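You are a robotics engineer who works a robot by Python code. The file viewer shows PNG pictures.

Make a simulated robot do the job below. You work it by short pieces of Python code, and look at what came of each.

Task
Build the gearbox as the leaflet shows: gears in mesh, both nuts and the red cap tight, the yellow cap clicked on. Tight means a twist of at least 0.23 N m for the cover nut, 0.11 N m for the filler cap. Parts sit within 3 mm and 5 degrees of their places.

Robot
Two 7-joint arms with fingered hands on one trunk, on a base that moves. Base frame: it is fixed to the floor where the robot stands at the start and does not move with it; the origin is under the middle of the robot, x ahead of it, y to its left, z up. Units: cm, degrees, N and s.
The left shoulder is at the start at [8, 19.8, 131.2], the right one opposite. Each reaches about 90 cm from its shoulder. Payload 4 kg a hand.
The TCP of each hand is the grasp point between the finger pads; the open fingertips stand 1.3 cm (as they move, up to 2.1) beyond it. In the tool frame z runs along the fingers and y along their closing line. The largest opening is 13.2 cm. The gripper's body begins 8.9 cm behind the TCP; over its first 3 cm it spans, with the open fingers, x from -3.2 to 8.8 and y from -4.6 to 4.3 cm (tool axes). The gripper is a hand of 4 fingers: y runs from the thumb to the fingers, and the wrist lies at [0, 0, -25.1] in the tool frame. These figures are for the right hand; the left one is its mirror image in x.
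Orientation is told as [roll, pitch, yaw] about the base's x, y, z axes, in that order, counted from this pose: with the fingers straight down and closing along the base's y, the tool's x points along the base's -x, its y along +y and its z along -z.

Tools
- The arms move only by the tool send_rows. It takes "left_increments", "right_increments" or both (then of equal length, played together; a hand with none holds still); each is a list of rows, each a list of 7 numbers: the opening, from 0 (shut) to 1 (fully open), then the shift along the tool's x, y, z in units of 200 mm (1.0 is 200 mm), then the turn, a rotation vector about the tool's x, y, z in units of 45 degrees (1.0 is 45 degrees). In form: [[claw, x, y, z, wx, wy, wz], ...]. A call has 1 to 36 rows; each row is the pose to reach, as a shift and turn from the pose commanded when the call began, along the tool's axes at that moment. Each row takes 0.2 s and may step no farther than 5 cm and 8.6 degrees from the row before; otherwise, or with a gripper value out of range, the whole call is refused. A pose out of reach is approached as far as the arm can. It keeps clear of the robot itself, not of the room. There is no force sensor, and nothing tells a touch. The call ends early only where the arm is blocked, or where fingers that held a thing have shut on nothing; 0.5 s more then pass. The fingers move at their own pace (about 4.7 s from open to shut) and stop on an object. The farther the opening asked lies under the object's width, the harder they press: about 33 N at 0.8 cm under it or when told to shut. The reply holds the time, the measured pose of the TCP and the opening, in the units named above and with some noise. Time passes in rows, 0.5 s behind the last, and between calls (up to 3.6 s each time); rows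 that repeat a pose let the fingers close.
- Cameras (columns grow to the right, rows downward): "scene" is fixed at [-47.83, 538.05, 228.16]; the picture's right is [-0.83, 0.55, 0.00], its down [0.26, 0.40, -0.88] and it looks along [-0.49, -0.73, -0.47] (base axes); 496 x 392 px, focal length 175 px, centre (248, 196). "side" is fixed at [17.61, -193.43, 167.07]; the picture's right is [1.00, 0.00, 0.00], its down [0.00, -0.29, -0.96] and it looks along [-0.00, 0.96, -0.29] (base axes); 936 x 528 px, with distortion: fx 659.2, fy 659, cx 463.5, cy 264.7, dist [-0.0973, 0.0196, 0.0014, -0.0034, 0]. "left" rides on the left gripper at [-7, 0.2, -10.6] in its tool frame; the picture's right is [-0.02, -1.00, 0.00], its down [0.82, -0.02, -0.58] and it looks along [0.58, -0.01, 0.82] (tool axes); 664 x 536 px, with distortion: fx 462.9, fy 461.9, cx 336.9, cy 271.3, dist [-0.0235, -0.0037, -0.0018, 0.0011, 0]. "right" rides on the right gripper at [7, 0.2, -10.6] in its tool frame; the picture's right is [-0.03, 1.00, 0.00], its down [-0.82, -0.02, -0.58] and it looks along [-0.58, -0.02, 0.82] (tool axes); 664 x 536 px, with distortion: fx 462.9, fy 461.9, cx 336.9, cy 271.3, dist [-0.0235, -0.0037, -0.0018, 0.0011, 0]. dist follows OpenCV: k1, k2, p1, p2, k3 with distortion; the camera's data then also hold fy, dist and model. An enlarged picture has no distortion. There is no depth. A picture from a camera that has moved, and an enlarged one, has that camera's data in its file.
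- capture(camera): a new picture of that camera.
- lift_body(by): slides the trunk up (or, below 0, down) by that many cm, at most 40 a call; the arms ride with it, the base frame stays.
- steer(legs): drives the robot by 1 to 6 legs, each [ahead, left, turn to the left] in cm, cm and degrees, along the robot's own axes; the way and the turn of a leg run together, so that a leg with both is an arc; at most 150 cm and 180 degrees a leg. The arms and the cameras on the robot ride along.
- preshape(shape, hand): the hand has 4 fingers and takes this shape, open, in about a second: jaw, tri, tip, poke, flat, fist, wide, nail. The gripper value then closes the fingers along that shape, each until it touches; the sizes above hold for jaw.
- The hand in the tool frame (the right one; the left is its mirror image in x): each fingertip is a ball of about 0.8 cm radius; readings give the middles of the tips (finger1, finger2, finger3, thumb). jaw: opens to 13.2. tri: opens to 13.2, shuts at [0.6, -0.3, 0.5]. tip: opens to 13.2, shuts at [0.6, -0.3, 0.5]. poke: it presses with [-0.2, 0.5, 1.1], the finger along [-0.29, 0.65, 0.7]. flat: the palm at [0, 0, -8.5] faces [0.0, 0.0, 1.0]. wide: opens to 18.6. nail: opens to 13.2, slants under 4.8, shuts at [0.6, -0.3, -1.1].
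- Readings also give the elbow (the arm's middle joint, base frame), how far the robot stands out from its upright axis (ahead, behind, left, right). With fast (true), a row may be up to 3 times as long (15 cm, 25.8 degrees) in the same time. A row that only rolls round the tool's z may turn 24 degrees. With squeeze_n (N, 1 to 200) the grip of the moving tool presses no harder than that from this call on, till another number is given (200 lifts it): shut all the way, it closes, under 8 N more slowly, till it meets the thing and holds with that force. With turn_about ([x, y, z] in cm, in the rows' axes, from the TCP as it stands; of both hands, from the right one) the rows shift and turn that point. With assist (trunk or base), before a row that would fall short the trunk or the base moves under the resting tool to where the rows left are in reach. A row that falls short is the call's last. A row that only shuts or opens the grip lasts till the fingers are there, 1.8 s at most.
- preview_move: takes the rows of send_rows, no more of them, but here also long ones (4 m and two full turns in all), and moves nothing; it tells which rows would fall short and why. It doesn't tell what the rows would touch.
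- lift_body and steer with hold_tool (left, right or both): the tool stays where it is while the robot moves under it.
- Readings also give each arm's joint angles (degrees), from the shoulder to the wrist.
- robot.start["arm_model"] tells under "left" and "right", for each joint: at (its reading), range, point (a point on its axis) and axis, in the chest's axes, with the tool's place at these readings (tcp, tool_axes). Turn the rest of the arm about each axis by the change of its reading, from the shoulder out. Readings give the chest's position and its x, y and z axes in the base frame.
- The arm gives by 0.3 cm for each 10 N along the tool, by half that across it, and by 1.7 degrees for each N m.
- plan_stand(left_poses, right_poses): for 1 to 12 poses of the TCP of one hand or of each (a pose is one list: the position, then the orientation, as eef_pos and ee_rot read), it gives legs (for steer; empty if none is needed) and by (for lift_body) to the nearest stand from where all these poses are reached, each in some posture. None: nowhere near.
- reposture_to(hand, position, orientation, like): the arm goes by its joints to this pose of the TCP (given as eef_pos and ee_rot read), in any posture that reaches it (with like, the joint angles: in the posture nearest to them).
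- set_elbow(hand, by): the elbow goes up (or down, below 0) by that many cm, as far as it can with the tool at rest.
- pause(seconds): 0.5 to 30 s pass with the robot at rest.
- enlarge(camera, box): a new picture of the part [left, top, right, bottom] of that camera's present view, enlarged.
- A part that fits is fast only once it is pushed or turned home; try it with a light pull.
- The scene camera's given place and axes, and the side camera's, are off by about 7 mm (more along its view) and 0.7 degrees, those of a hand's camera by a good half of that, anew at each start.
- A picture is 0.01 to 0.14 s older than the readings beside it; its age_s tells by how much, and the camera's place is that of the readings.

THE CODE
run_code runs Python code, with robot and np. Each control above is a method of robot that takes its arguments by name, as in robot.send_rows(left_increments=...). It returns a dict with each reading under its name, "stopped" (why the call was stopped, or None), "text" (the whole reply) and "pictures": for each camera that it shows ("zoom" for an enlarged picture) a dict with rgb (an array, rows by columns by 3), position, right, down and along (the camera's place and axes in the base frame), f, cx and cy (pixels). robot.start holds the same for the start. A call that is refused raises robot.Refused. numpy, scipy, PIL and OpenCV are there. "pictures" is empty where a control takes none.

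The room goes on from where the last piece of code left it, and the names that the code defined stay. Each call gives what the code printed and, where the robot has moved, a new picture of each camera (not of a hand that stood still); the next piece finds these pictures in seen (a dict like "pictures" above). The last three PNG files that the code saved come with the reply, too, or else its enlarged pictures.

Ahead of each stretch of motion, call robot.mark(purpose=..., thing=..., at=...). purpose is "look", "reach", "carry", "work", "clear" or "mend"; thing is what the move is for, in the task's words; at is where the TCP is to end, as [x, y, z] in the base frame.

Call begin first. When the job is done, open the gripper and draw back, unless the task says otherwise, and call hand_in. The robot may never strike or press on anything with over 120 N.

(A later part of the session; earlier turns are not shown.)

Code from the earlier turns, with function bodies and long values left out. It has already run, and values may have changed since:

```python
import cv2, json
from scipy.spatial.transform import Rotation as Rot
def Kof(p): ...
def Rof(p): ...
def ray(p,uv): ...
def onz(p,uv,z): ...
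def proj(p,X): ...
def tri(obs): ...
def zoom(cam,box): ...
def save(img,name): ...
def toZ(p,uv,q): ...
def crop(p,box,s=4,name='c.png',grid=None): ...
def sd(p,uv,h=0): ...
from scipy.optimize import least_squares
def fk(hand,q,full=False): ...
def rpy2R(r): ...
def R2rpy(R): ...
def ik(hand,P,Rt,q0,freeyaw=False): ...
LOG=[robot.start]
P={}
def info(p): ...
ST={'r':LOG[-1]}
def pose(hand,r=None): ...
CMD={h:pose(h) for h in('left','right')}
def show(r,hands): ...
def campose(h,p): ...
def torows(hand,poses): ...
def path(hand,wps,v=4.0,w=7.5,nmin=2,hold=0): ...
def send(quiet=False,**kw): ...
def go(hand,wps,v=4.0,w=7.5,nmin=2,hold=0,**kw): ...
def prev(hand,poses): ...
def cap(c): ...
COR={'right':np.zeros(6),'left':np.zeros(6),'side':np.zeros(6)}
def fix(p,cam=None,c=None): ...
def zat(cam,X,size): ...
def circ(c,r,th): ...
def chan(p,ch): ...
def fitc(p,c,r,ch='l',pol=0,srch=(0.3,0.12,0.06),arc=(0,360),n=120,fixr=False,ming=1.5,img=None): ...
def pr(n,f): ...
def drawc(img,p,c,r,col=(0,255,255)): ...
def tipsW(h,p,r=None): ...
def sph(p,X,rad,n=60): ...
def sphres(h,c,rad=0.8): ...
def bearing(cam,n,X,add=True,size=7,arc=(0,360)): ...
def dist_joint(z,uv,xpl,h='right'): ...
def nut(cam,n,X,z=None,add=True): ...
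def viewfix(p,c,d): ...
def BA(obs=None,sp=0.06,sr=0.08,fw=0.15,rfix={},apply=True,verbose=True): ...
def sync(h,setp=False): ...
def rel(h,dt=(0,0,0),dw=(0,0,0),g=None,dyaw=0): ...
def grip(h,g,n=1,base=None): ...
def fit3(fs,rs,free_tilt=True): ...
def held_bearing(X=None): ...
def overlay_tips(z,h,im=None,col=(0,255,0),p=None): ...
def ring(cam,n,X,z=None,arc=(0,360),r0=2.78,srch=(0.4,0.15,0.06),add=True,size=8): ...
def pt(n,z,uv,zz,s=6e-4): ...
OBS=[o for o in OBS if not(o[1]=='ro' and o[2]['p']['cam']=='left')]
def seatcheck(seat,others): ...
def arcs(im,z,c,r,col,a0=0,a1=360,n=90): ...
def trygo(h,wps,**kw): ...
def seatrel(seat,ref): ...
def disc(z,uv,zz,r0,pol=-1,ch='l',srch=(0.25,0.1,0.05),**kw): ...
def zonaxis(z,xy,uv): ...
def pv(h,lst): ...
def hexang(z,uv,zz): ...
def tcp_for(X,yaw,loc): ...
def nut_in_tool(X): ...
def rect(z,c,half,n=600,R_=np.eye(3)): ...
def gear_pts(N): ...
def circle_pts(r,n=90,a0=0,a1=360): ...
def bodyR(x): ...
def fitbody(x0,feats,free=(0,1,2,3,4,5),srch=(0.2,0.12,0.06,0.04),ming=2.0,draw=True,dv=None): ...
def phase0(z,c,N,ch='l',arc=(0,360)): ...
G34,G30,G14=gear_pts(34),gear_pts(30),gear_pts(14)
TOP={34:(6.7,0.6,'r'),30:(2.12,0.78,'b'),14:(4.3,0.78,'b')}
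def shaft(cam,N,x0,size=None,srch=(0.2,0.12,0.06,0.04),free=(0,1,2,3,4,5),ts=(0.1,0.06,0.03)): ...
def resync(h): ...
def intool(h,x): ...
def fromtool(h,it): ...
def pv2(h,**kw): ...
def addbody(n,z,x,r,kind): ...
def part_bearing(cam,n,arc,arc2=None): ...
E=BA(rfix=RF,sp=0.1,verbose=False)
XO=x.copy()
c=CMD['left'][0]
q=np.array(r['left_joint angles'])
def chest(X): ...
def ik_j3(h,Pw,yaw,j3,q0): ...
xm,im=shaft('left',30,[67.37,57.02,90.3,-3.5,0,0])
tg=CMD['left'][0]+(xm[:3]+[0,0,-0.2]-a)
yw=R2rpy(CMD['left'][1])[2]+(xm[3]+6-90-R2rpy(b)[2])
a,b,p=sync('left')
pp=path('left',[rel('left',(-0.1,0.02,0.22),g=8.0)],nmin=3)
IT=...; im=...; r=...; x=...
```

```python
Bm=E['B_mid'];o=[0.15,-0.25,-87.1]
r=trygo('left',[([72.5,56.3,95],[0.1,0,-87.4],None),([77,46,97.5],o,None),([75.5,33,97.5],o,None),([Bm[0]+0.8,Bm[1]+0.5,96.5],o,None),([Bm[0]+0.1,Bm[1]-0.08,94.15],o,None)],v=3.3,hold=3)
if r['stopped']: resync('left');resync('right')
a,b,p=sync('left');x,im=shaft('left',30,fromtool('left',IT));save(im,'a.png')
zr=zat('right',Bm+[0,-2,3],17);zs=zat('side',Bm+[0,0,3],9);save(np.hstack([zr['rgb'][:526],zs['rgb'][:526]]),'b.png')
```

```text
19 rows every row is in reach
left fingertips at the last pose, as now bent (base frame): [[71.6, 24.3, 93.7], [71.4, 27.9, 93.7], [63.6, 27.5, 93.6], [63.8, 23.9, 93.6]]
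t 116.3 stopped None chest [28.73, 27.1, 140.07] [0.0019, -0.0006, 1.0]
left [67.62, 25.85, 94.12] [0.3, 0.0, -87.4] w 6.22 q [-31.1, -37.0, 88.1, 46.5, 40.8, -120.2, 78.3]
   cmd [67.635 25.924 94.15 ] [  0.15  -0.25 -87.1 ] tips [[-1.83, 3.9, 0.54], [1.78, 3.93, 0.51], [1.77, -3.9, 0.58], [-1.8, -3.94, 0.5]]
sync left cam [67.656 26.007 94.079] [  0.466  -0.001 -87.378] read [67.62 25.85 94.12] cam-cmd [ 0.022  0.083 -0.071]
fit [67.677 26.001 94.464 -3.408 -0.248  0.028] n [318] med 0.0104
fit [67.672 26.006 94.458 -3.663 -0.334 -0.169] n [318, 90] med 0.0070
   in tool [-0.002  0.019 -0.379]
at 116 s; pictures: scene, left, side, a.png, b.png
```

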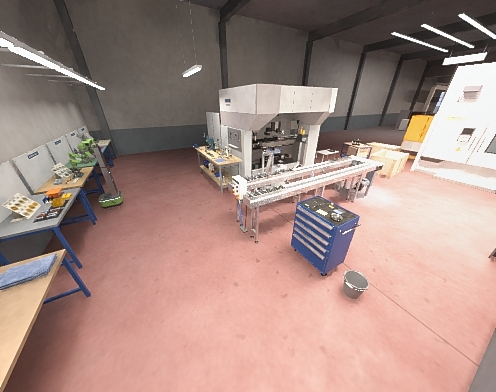

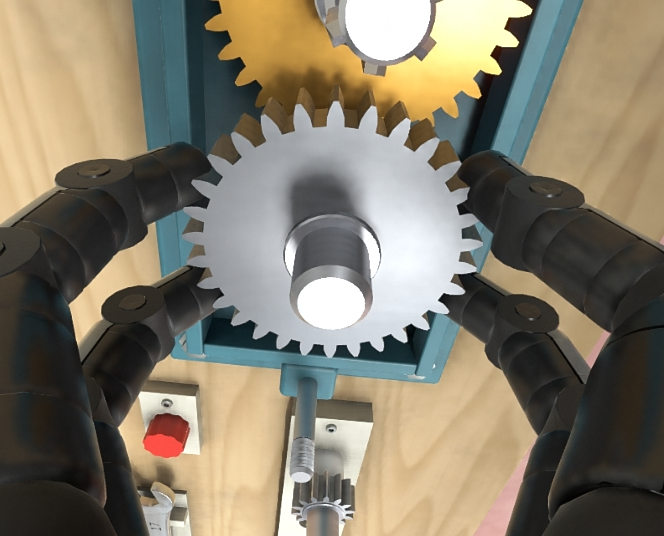

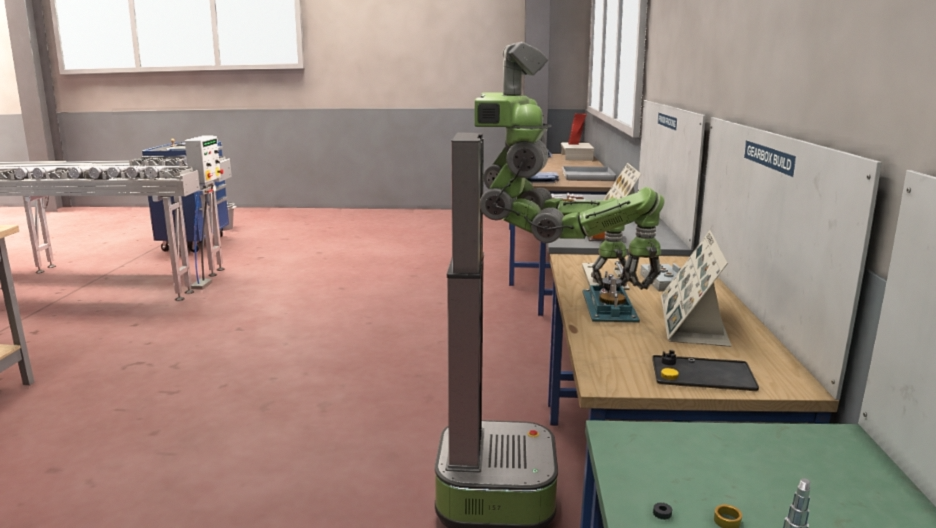

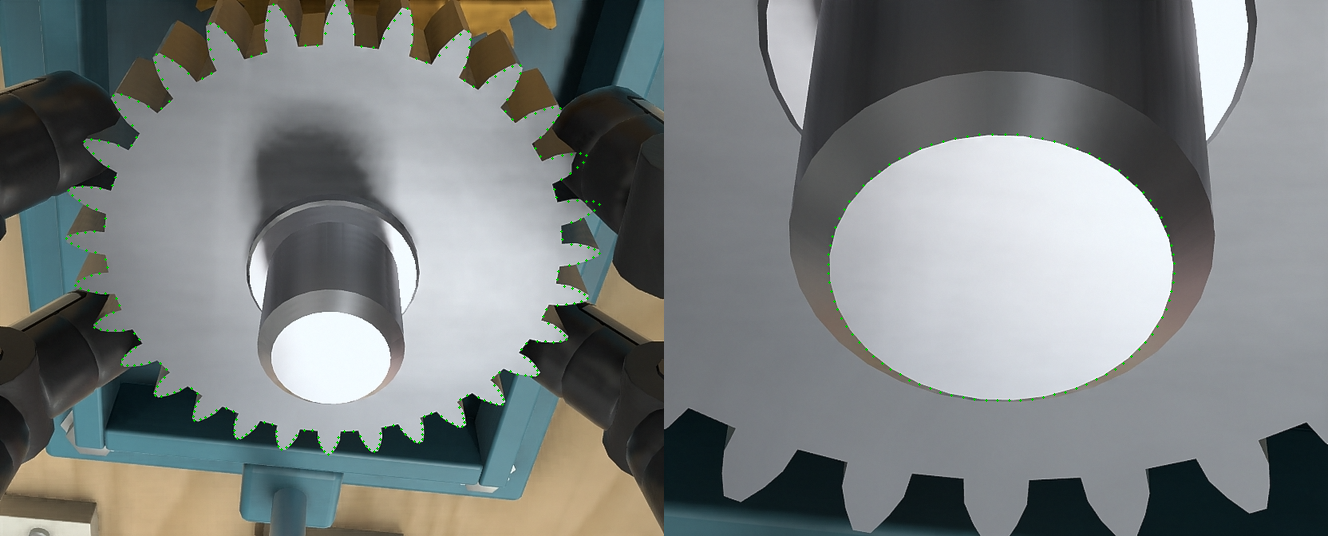

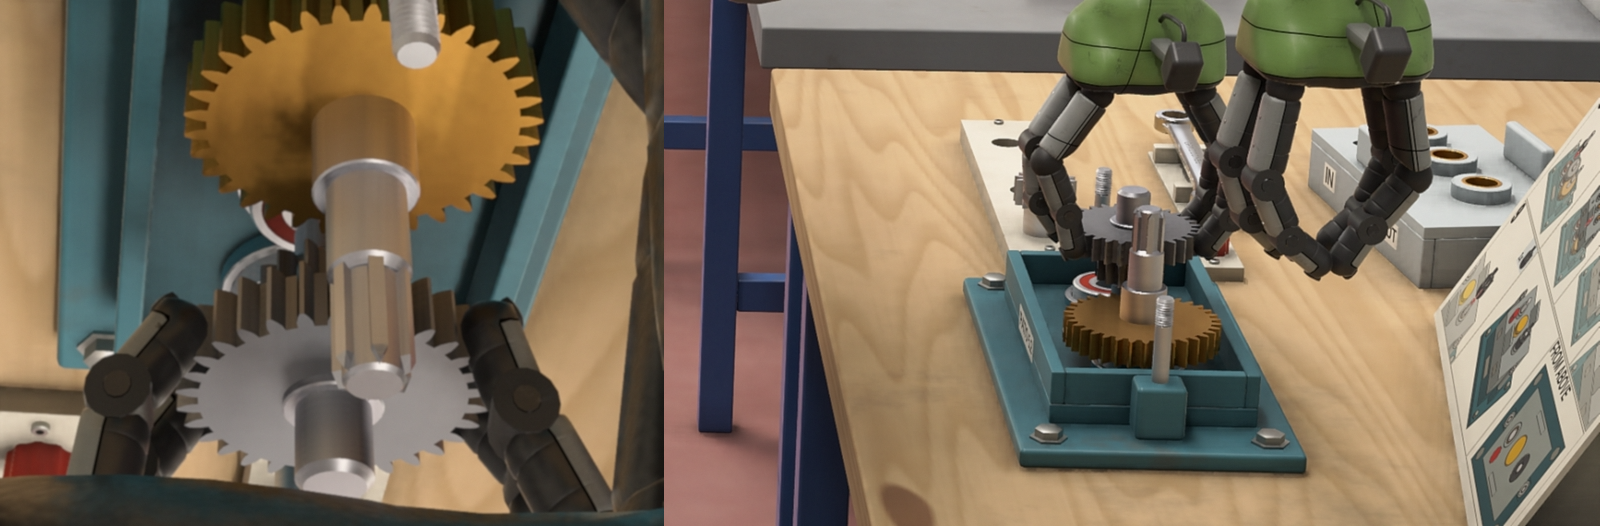

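```python
z=zoom('left',[180,0,560,307]);z.update(cam='left',t=p['t'])
xo_,im1=fitbody(XO,[(z,G34,0,'r',-1)],free=(0,1,2,3),ming=6)
addbody('G_out',z,xo_,4.5,'g34')
zf=zat('left',E['studF'],3);im2=zf['rgb'].copy();f=fitc(zf,E['studF'],0.4,'b',0,srch=(0.2,0.08,0.04),img=im2,fixr=True);pr('studF',f)
if f['rms']<0.006: pt('studF',zf,proj(fix(zf),f['c']),94.46)
zg=zat('right',XO[:3],11);xo_r,im3=fitbody(XO+[0.25,-0.1,0,0,0,0],[(zg,G34,0,'r',-1)],free=(0,1,2,3),srch=(0.25,0.2,0.12,0.06,0.04));addbody('G_out',zg,xo_r,4.5,'g34r')
zg=zat('right',x[:3],11);xr,im4=fitbody(x+[0.25,-0.1,0,0,0,0],[(zg,G30,0,'r',-1)],free=(0,1,2,3),srch=(0.25,0.2,0.12,0.06,0.04));addbody('g116',zg,xr,4.0,'g30r');addbody('g116',p,x,4.0,'g30')
RF={'bo':2.0,'g34':4.5,'g30':4.0}
E=BA(rfix=RF,sp=0.1,verbose=False);print('offset',E['B_mid']-E['g116'],E['G_out'],E['B_out'],E['v']['left',p['t']],E['v']['right',p['t']],COR)
zp=zat('right',x[:3]-[0,0,3],5);imp=(255*(zp['rgb']/255.)**0.6).astype(np.uint8)
for u in proj(fix(zp),xr[:3]+np.c_[G14[0],np.full(len(G14[0]),-3.3)]@bodyR(xr+[0,0,0,-90,0,0]).T): cv2.circle(imp,(int(u[0]),int(u[1])),1,(0,255,0),-1)
zq=zoom('side',[596,270,622,296]);zq.update(cam='side');imq=(255*(zq['rgb']/255.)**0.6).astype(np.uint8)
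t_=np.radians(x[3]-90+np.arange(-3,4)*360/14)
for u in proj(fix(zq),circ(E['g116']-[0,0,3.3],2.0,t_)): cv2.circle(imq,(int(u[0]),int(u[1])),2,(0,255,0),-1)
save(np.vstack([np.hstack([im1[0],im2,imp]),np.hstack([im3[0],im4[0],cv2.resize(imq[:,140:790],(664,536))])]),'a.png')
```

```text
fit [67.23  19.947 90.79   6.454 -0.028  0.049] n [104] med 0.0075
studF [68.249 37.015 94.458] r 0.400 rms 0.0038 n 112
fit [67.097 19.643 90.884  6.416 -0.028  0.049] n [227] med 0.0089
fit [67.916 25.031 94.943 -4.662 -0.334 -0.169] n [50] med 0.0147
offset [-0.059  0.106 -5.659] [67.115 19.852 90.845] [67.121 19.978 88.876] [-0.055 -0.06   0.044  0.008  0.092 -0.122] [ 0.955  0.288 -0.039  0.039 -0.153  2.018] {'right': array([ 0.727,  0.227, -0.814, -0.262, -0.228,  0.134]), 'left': array([ 0.166,  0.264, -0.085, -0.042, -0.119,  0.061]), 'side': array([-1.524, -0.733, -0.947, -0.434, -0.006,  0.   ])}
at 116 s; pictures: a.png
```

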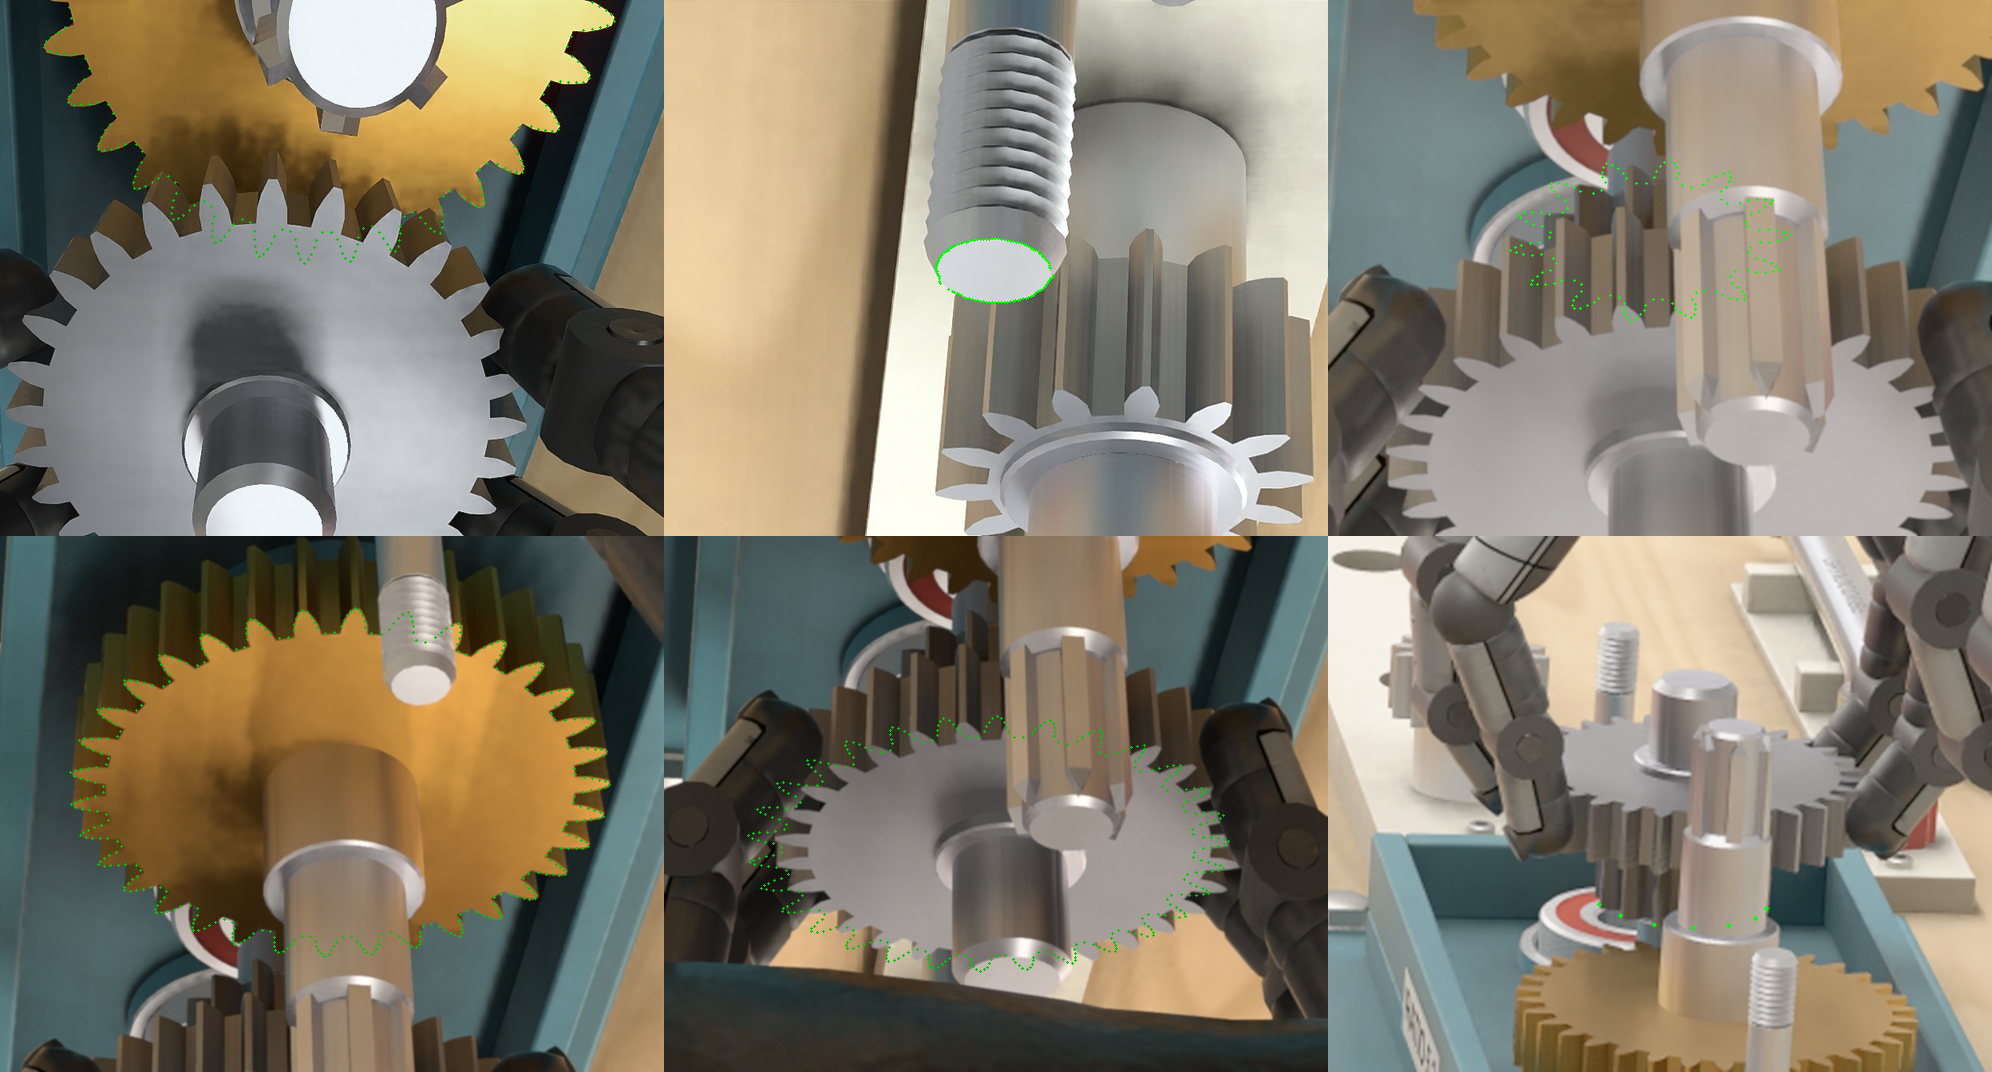

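```python
OBS=[o for o in OBS if not(o[0]=='g116' and o[1]=='g30r')]
E=BA(rfix=RF,sp=0.1,verbose=False);print('offset',E['B_mid']-E['g116'],E['G_out'],E['B_out'])
xr,im4=fitbody(x+np.r_[xo_r[:3]-xo_[:3],0,0,0],[(zg,G30,0,'b',-1)],free=(0,1,2,3),srch=(0.25,0.2,0.12,0.06,0.04));addbody('g116',zg,xr,4.0,'g30r')
z=zat('right',E['studN'],3);f=fitc(z,E['studN']+np.r_[xo_r[:2]-E['G_out'][:2],0],0.4,'b',-1,srch=(0.25,0.1,0.04));pr('studN',f)
if f['rms']<0.005: pt('studN',z,proj(fix(z),f['c']),94.46)
E=BA(rfix=RF,sp=0.1,verbose=False);print('offset',E['B_mid']-E['g116'],E['G_out'],E['B_out'],E['v']['left',p['t']],E['v']['right',p['t']],COR)
imp=(255*(zp['rgb']/255.)**0.6).astype(np.uint8)
for u in proj(fix(zp),xr[:3]+np.c_[G14[0],np.full(len(G14[0]),-3.3)]@bodyR(xr+[0,0,0,-90,0,0]).T): cv2.circle(imp,(int(u[0]),int(u[1])),1,(0,255,0),-1)
save(np.hstack([im4[0],imp]),'a.png')
```

```text
offset [-0.084 -0.02  -5.556] [67.176 19.96  90.783] [67.119 19.965 88.894]
fit [67.519 25.752 94.543 -3.397 -0.334 -0.169] n [229] med 0.0110
studN [66.647 12.77  94.466] r 0.400 rms 0.0020 n 120
offset [-0.077  0.04  -5.611] [67.182 19.915 90.801] [67.129 19.972 88.884] [-0.053 -0.019  0.017  0.023 -0.01   0.019] [ 0.045  0.149 -0.009  0.006  0.012 -0.087] {'right': array([ 0.732,  0.226, -0.825, -0.262, -0.228,  0.16 ]), 'left': array([ 0.129,  0.265, -0.062, -0.052, -0.061, -0.018]), 'side': array([-1.492, -0.698, -0.909, -0.426, -0.011, -0.004])}
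at 116 s; pictures: a.png
```

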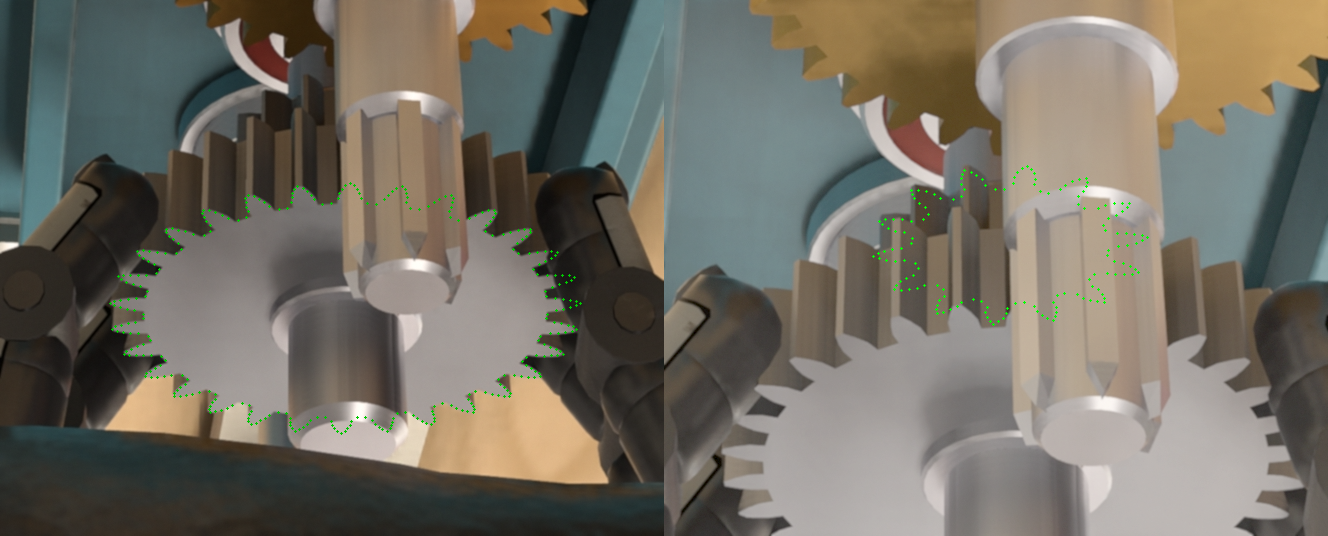

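```python
z0=x[2];t0=IT[0].copy()
w=rel('left',dw=(-0.07,0.03,-0.25),dyaw=0.2);w2=rel('left',dw=(-0.07,0.03,-1.1),dyaw=0.2)
r=go('left',[w,w2],v=0.45)
x,im=shaft('left',30,fromtool('left',IT));it=intool('left',x)
if not r['stopped'] and z0-x[2]>0.85 and abs(it[0][2]-t0[2])<0.08:
    r=go('left',[rel('left',dw=(0,0,-1.0))],v=0.45,hold=1)
    x,im=shaft('left',30,fromtool('left',IT))
    if not r['stopped'] and z0-x[2]>1.8:
        robot.mark(purpose='clear',thing='middle shaft',at=[67.5,26,92.3])
        r=go('left',[rel('left',dw=(0,0,0.1),g=8.0)],nmin=4,hold=2)
        x,im=shaft('left',30,x,srch=(0.25,0.2,0.12,0.06))
zr=zat('right',Bm+[0,-2,3],17);save(np.hstack([im,zr['rgb']]),'a.png')
```

```text
t 117.6 stopped None chest [28.81, 27.04, 139.54] [0.0019, -0.0006, 1.0]
left [67.45, 25.95, 93.04] [0.2, 0.1, -87.0] w 6.22 q [-31.1, -36.2, 85.3, 48.5, 40.9, -120.3, 78.9]
   cmd [67.565 25.954 93.05 ] [  0.15  -0.25 -86.9 ] tips [[-1.83, 3.9, 0.54], [1.78, 3.93, 0.51], [1.77, -3.9, 0.58], [-1.8, -3.94, 0.5]]
fit [67.503 26.05  93.345 -3.127 -0.14  -0.048] n [320] med 0.0092
fit [67.504 26.053 93.341 -3.145 -0.214 -0.022] n [321, 90] med 0.0071
   in tool [-0.023  0.02  -0.386]
t 118.3 stopped None chest [28.8, 27.02, 139.55] [0.0018, -0.0007, 1.0]
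left [67.6, 25.88, 92.18] [0.2, 0.1, -87.0] w 6.22 q [-31.0, -35.5, 83.7, 48.3, 39.9, -118.6, 77.8]
   cmd [67.565 25.954 92.05 ] [  0.15  -0.25 -86.9 ] tips [[-1.83, 3.9, 0.54], [1.78, 3.93, 0.51], [1.77, -3.9, 0.58], [-1.8, -3.94, 0.5]]
fit [67.495 26.002 92.503 -3.144 -0.103 -0.033] n [310] med 0.0088
fit [67.496 26.005 92.499 -3.159 -0.171 -0.019] n [309, 90] med 0.0069
   in tool [-0.026  0.016 -0.398]
t 120.3 stopped None chest [28.75, 27.02, 139.69] [0.0014, -0.0006, 1.0]
left [67.64, 25.89, 92.22] [0.2, 0.1, -87.0] w 7.91 q [-30.9, -35.4, 83.7, 48.1, 40.0, -118.7, 77.8]
   cmd [67.565 25.954 92.15 ] [  0.15  -0.25 -86.9 ] tips [[-1.82, 4.88, 0.57], [1.84, 4.86, 0.48], [1.77, -4.67, 0.53], [-1.85, -4.77, 0.49]]
fit [67.498 25.995 92.516 -3.036 -0.006  0.041] n [317] med 0.0118
fit [67.498 26.004 92.506 -3.141 -0.094  0.03 ] n [316, 90] med 0.0068
   in tool [-0.034 -0.02  -0.365]
at 120 s; pictures: scene, left, side, a.png
```

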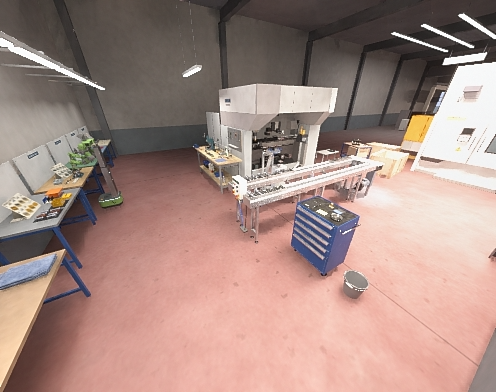

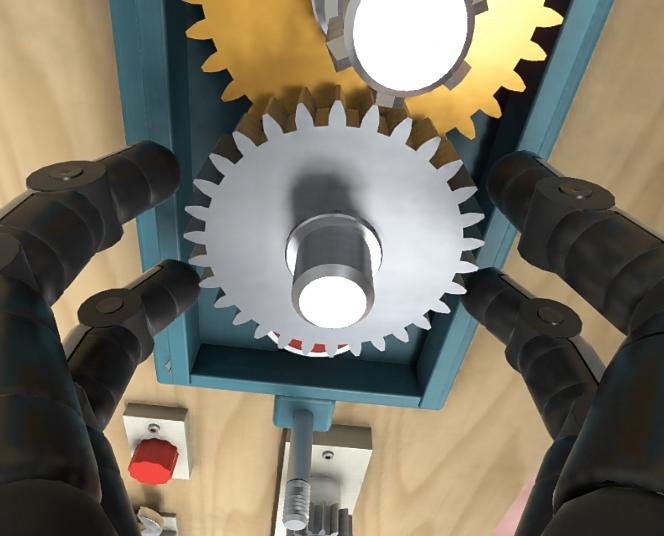

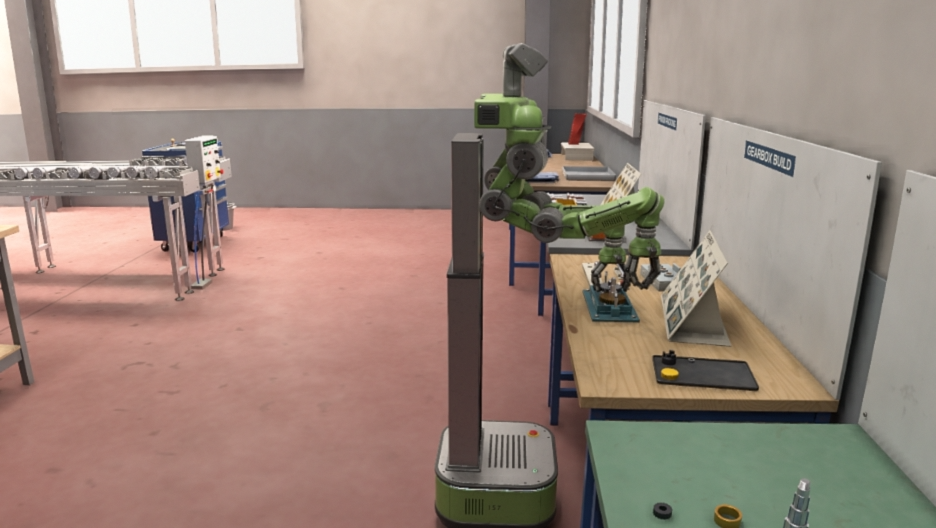

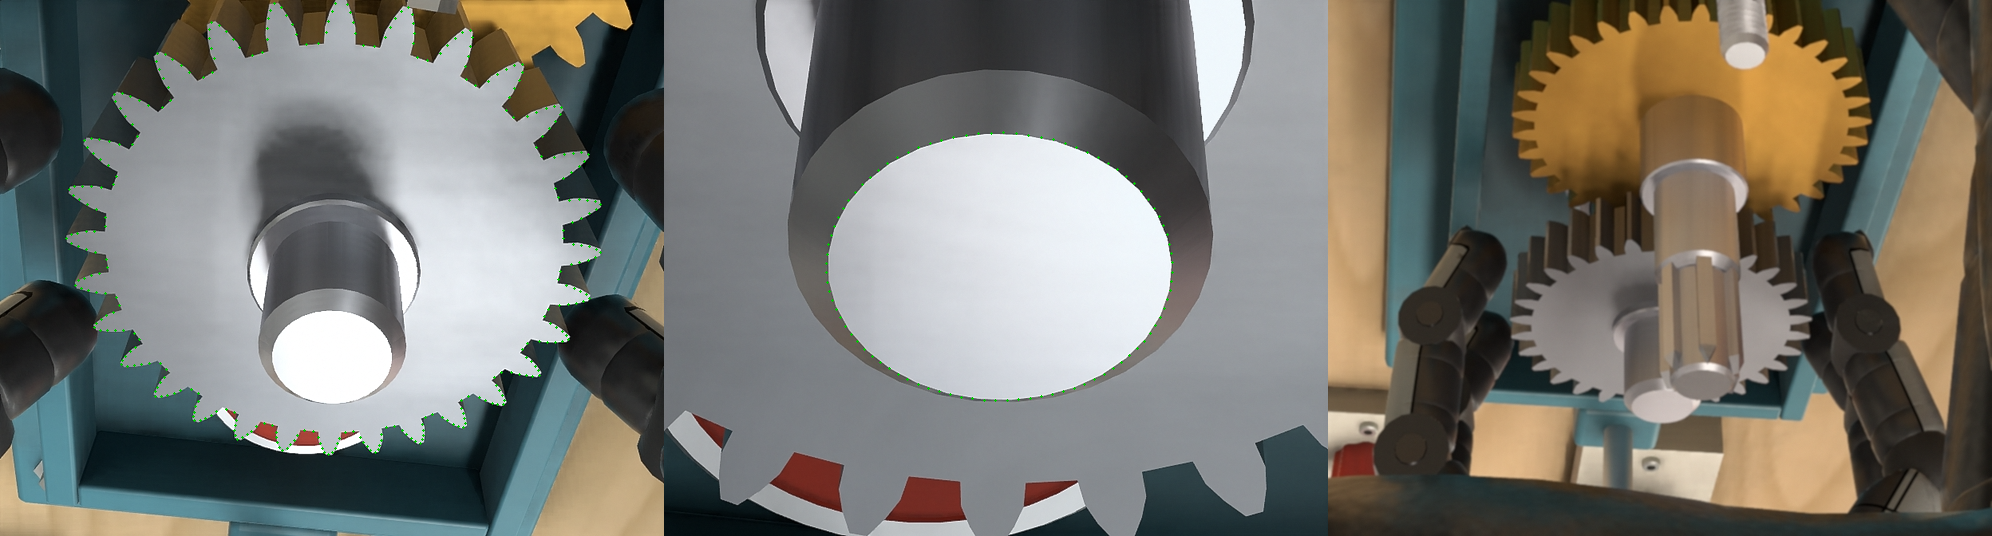

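```python
XM=x.copy();a,b,p=sync('left');addbody('G_mid',p,x,4.0,'g30')
zf=zat('left',E['studF'],3);f=fitc(zf,E['studF'],0.4,'b',0,srch=(0.2,0.08,0.04),fixr=True);pr('studF',f)
if f['rms']<0.005 and f['n']>80: pt('studF',zf,proj(fix(zf),f['c']),94.46)
PL=np.array([-1.8,0,0.5]);oi=[0,-12,-180]
gi=tcp_for(E['i_top']-[0,0,1.3],oi,PL)
robot.mark(purpose='reach',thing='input shaft',at=list(gi))
c=CMD['left'][0]
r=trygo('left',[(c+[0.1,0.5,3.5],[0.1,-0.2,-88],8.0),([72.5,36,99],[0,-7,-135],5.5),(gi+[0.8,-1,4.6],[0,-12,-177],3.6),(gi+[0,0,2.9],oi,3.4)],hold=2)
if r['stopped']: resync('left');resync('right')
a,b,p=sync('left');xi_,im=shaft('left',14,np.r_[E['i_top']-[0,0,4.3],9.4,0,0],free=(0,1,2,3),srch=(0.25,0.2,0.12,0.06),ts=(0.2,0.1,0.05));save(im,'a.png')
```

```text
sync left cam [67.518 26.04  92.141] [  0.31    0.098 -86.9  ] read [67.64 25.89 92.22] cam-cmd [-0.047  0.086 -0.009]
studF [68.122 37.044 94.479] r 0.400 rms 0.0033 n 110
19 rows every row is in reach
left fingertips at the last pose, as now bent (base frame): [[66.9, 43.2, 96.3], [70.4, 43.2, 95.5], [70.4, 52.7, 95.6], [66.8, 52.8, 96.3]]
t 124.2 stopped None chest [28.7, 27.07, 139.73] [0.0014, -0.0001, 1.0]
left [68.78, 48.06, 96.5] [0.0, -12.1, 179.9] w 3.4 q [6.2, -34.2, 83.7, 53.7, 65.2, -154.6, -27.1]
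   cmd [68.723 48.023 96.373] [   0.  -12. -180.] tips [[-1.79, 2.54, 0.52], [1.85, 2.52, 0.5], [1.75, -2.36, 0.54], [-1.94, -2.57, 0.45]]
sync left cam [68.836 48.081 96.365] [  0.059 -12.134 179.904] read [68.78 48.06 96.5 ] cam-cmd [ 0.113  0.059 -0.008]
fit [66.832 48.061 90.433  9.386  0.     0.   ] n [124] med 0.0123
fit [66.842 48.051 90.346  9.401  0.     0.   ] n [123, 90] med 0.0062
   in tool [-0.684  0.027  6.304]
at 124 s; pictures: scene, left, side, a.png
```

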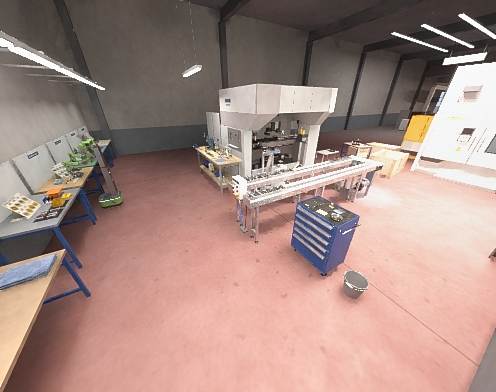

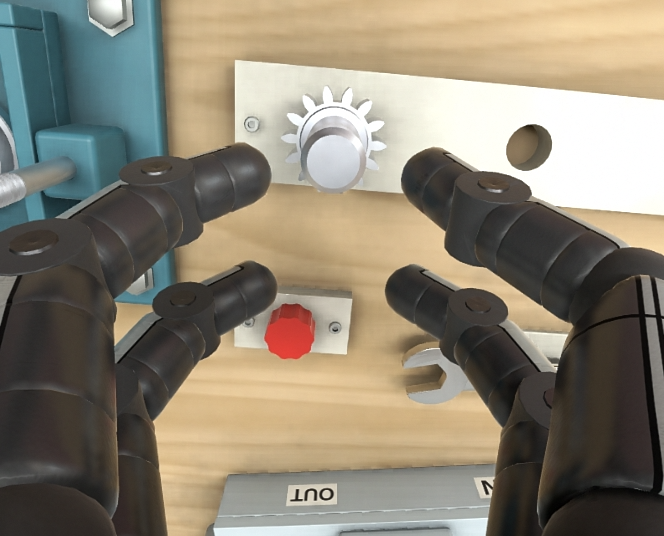

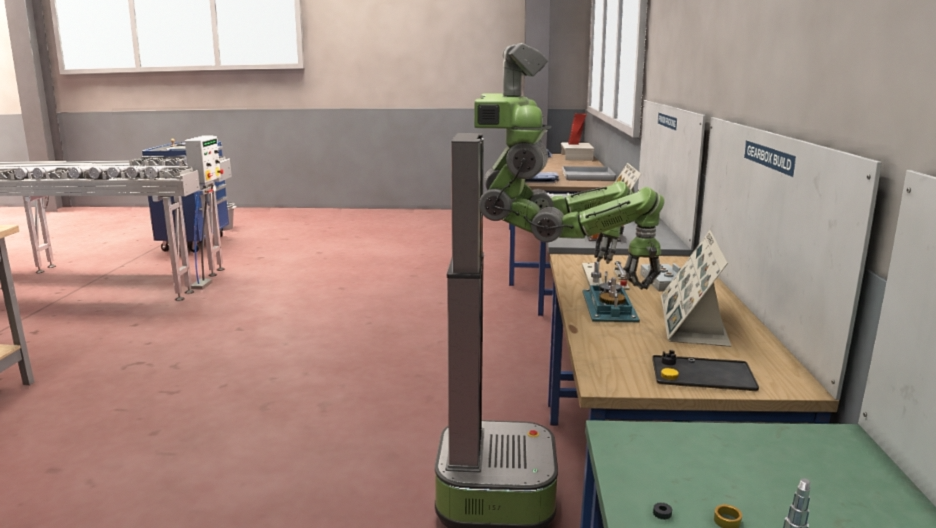

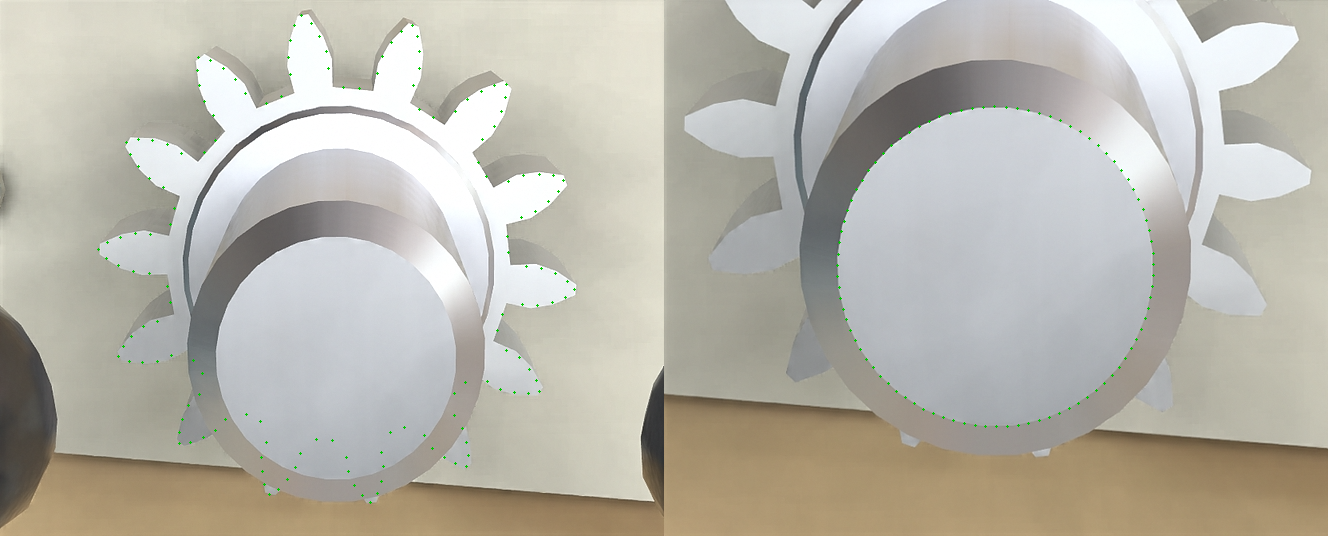

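```python
P['red3']=zat('left',E['red']-[0,0,1],7);P['cov3']=p
d=xi_[:3]+[0,0,3.0]-(a+b@[-1.83,0,0.5]);print(d)
r=go('left',[rel('left',dw=d)],v=1.2,hold=1)
a,b,p=sync('left');x,im=shaft('left',14,xi_,free=(0,1,2,3),srch=(0.25,0.2,0.12,0.06),ts=(0.2,0.1,0.05))
d=x[:3]+[0,0,3.0]-(a+b@[-1.83,0,0.5]);print('left over',d);d[2]=0
assert np.linalg.norm(d)<0.3 and not r['stopped']
pp=path('left',[rel('left',dw=d,g=2.8)],nmin=2)
r=send(left=pp+grip('left',0,2,pp[-1]),squeeze_n=22)
x,im=shaft('left',14,x,ts=(0.2,0.1,0.05));IT=intool('left',x);save(im,'a.png')
```

```text
[-0.099 -0.033 -2.915]
t 125.4 stopped None chest [28.72, 27.14, 139.96] [0.0016, -0.0002, 1.0]
left [68.66, 47.84, 93.65] [0.0, -12.1, 179.9] w 3.4 q [6.0, -32.4, 77.5, 55.1, 58.8, -147.0, -33.2]
   cmd [68.623 47.99  93.458] [   0.  -12. -180.] tips [[-1.79, 2.54, 0.52], [1.85, 2.52, 0.5], [1.75, -2.36, 0.54], [-1.94, -2.57, 0.45]]
sync left cam [68.803 47.956 93.508] [  0.128 -12.096 179.994] read [68.66 47.84 93.65] cam-cmd [ 0.18  -0.034  0.05 ]
fit [66.935 48.035 90.335  9.505  0.     0.   ] n [108] med 0.0129
fit [66.943 48.029 90.258  9.492  0.     0.   ] n [107, 89] med 0.0046
   in tool [-1.138 -0.081  3.568]
left over [ 0.034  0.074 -0.145]
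t 127.8 stopped None chest [28.74, 27.15, 139.96] [0.0017, -0.0001, 1.0]
left [68.63, 47.96, 93.5] [0.0, -12.1, 180.0] w 1.29 q [6.2, -32.5, 77.1, 55.4, 58.6, -146.7, -33.6]
   cmd [68.657 48.064 93.458] [   0.  -12. -180.] tips [[-1.86, 1.43, 0.39], [1.81, 0.4, 0.52], [1.74, -0.52, 0.37], [-1.88, -1.54, 0.31]]
fit [66.795 48.161 90.449  9.239  0.     0.   ] n [74] med 0.0116
fit [66.802 48.162 90.359  9.424 -0.834  0.477] n [75, 89] med 0.0026
   in tool [-1.144 -0.009  3.351]
at 128 s; pictures: scene, left, side, a.png
```

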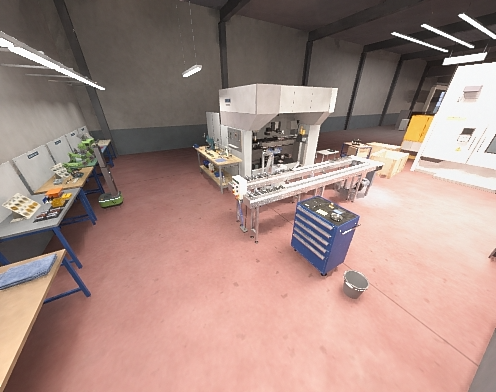

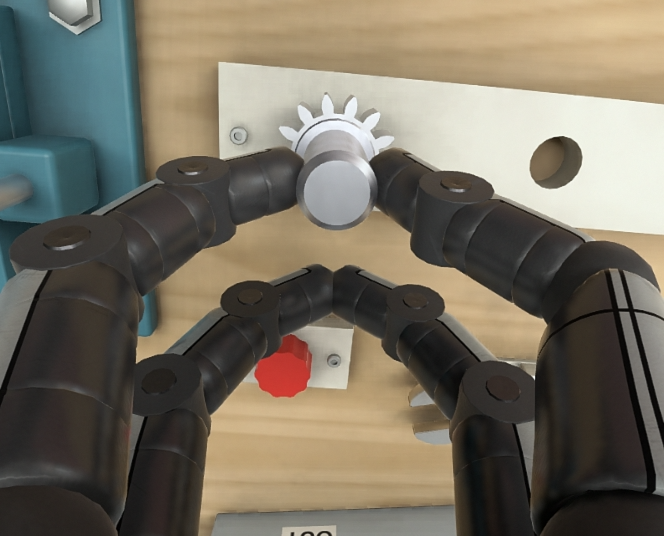

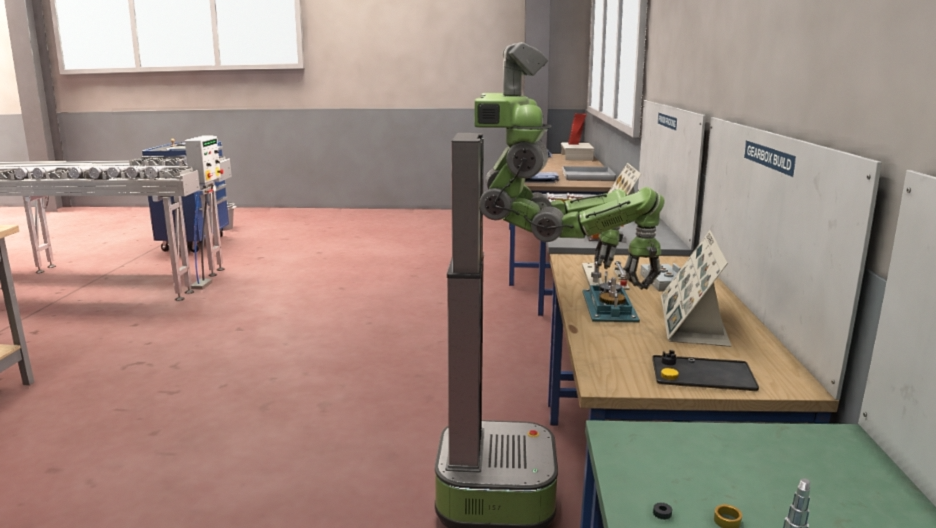

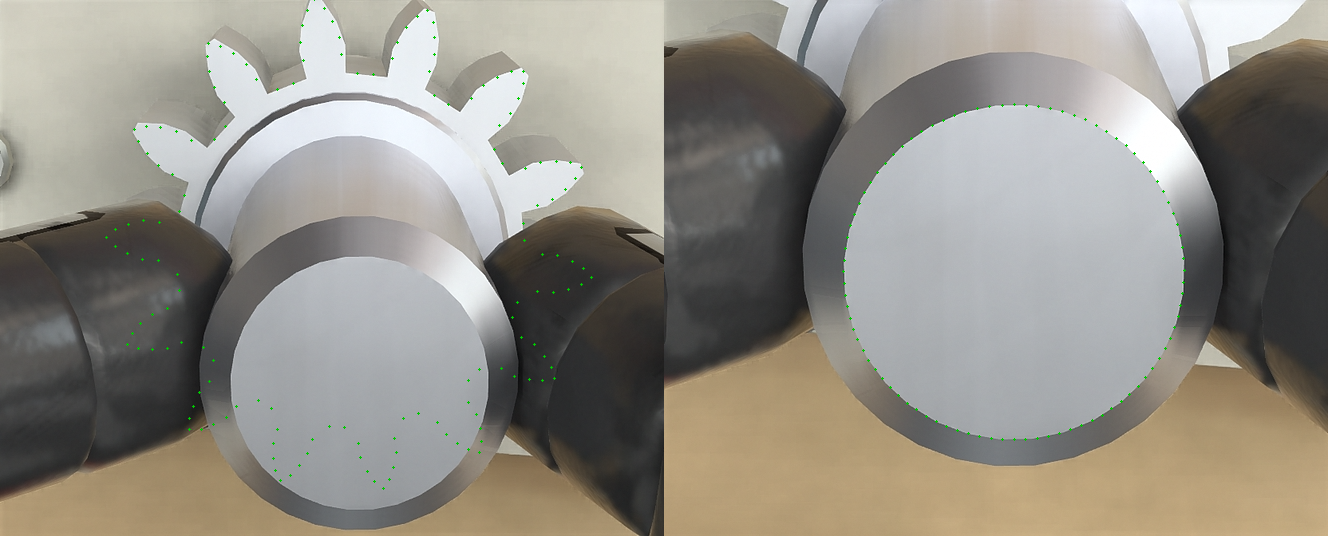

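```python
robot.mark(purpose='carry',thing='input shaft',at=[69.7,31.5,95.7])
r=go('left',[rel('left',dw=(0,0,2.4))],v=0.6)
if r['stopped']: resync('left');resync('right')
x,im=shaft('left',14,fromtool('left',IT),srch=(0.25,0.2,0.12,0.06),ts=(0.2,0.1,0.05));IT=intool('left',x)
zs=zoom('side',[580,245,625,290]);zs['cam']='side';ims=zs['rgb'].copy();arcs(ims,zs,x[:3]+bodyR(x)@[0,0,-5.0],0.8,(0,255,0),180,360,10);arcs(ims,zs,x[:3]+bodyR(x)@[0,0,-3.7],1.35,(0,255,0),180,360,10)
save(np.hstack([im[:526],ims[:526]]),'a.png')
```

```text
t 129.5 stopped None chest [28.79, 27.24, 140.15] [0.0018, -0.0001, 1.0]
left [68.81, 47.88, 95.93] [0.0, -12.0, 180.0] w 1.29 q [6.2, -35.3, 84.7, 51.7, 60.3, -148.9, -31.8]
   cmd [68.657 48.064 95.858] [   0.  -12. -180.] tips [[-1.86, 1.43, 0.39], [1.81, 0.4, 0.52], [1.74, -0.52, 0.37], [-1.88, -1.54, 0.31]]
fit [67.039 48.048 92.864  8.961 -0.768  0.373] n [82] med 0.0134
fit [67.048 48.045 92.772  9.144 -0.532  0.07 ] n [77, 89] med 0.0019
   in tool [-1.12  -0.015  3.369]
at 129 s; pictures: scene, left, side
```

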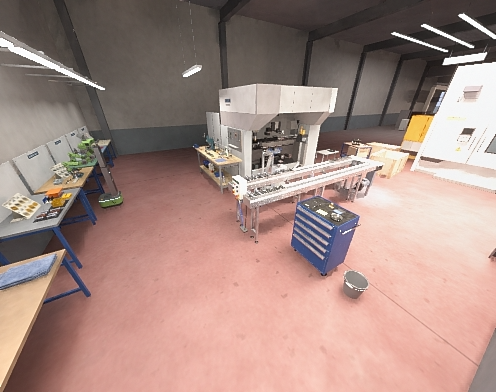

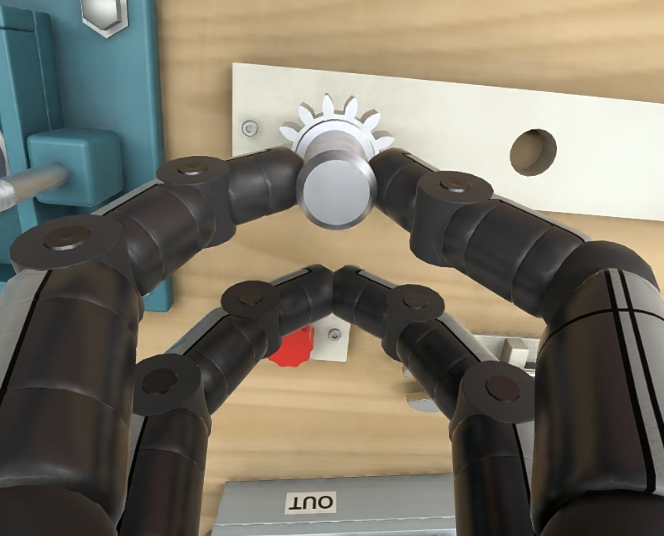

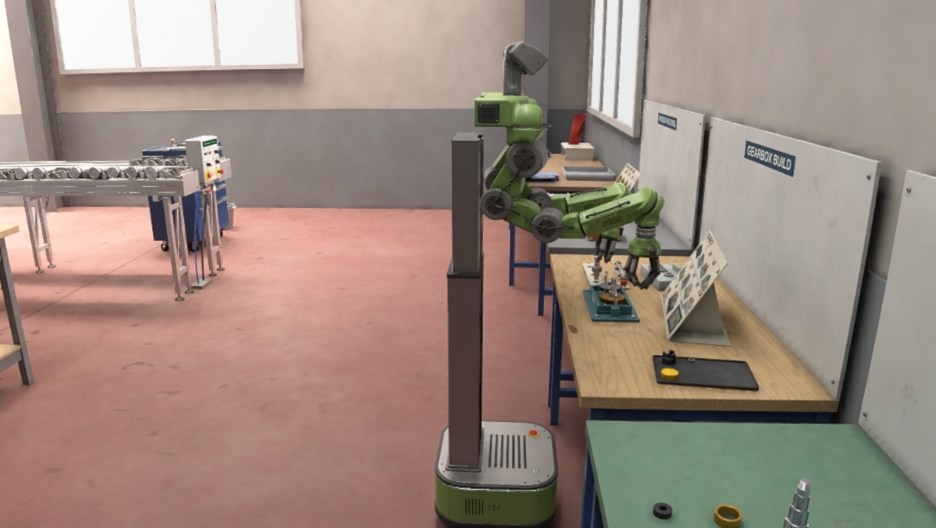

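```python
Bi=E['B_in'];o=[-0.35,-12,-181.5]
T=lambda X:tcp_for(X,o,IT[0])+[-0.12,0,0]
r=trygo('left',[(T([69.5,45,95.0]),o,None),(T([73,38,95.5]),o,None),(T([70.3,33,95.4]),o,None),(T([Bi[0]+0.02,Bi[1]+0.3,94.55]),o,None)],v=2.5,hold=3)
if r['stopped']: resync('left');resync('right')
a,b,p=sync('left');x,im=shaft('left',14,fromtool('left',IT),srch=(0.25,0.2,0.12,0.06),ts=(0.2,0.1,0.05));IT=intool('left',x);save(im,'a.png')
zr=zat('right',Bm+[0,-2,3],17);zs=zat('side',Bi+[0,0,3],9);save(np.hstack([zr['rgb'][:526],zs['rgb'][:526]]),'b.png')
```

```text
13 rows every row is in reach
left fingertips at the last pose, as now bent (base frame): [[67.7, 30.4, 97.6], [71.3, 31.3, 96.9], [71.3, 32.2, 96.9], [67.7, 33.3, 97.6]]
t 132.1 stopped None chest [28.79, 27.11, 139.81] [0.002, -0.0005, 1.0]
left [69.66, 31.76, 97.63] [-0.5, -11.8, 178.8] w 1.29 q [-18.3, -26.2, 88.2, 39.3, 63.5, -147.2, -8.6]
   cmd [69.6   31.741 97.612] [ -0.35 -12.   178.5 ] tips [[-1.86, 1.43, 0.39], [1.81, 0.4, 0.52], [1.74, -0.52, 0.37], [-1.88, -1.54, 0.31]]
sync left cam [69.69  31.934 97.546] [ -0.395 -11.654 178.792] read [69.66 31.76 97.63] cam-cmd [ 0.09   0.192 -0.066]
fit [67.879 32.005 94.592  7.705 -0.064 -0.309] n [74] med 0.0108
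fit [67.889 32.004 94.474  7.859 -0.188  0.068] n [70, 88] med 0.0020
   in tool [-1.144 -0.009  3.373]
at 132 s; pictures: scene, left, side, a.png, b.png
```

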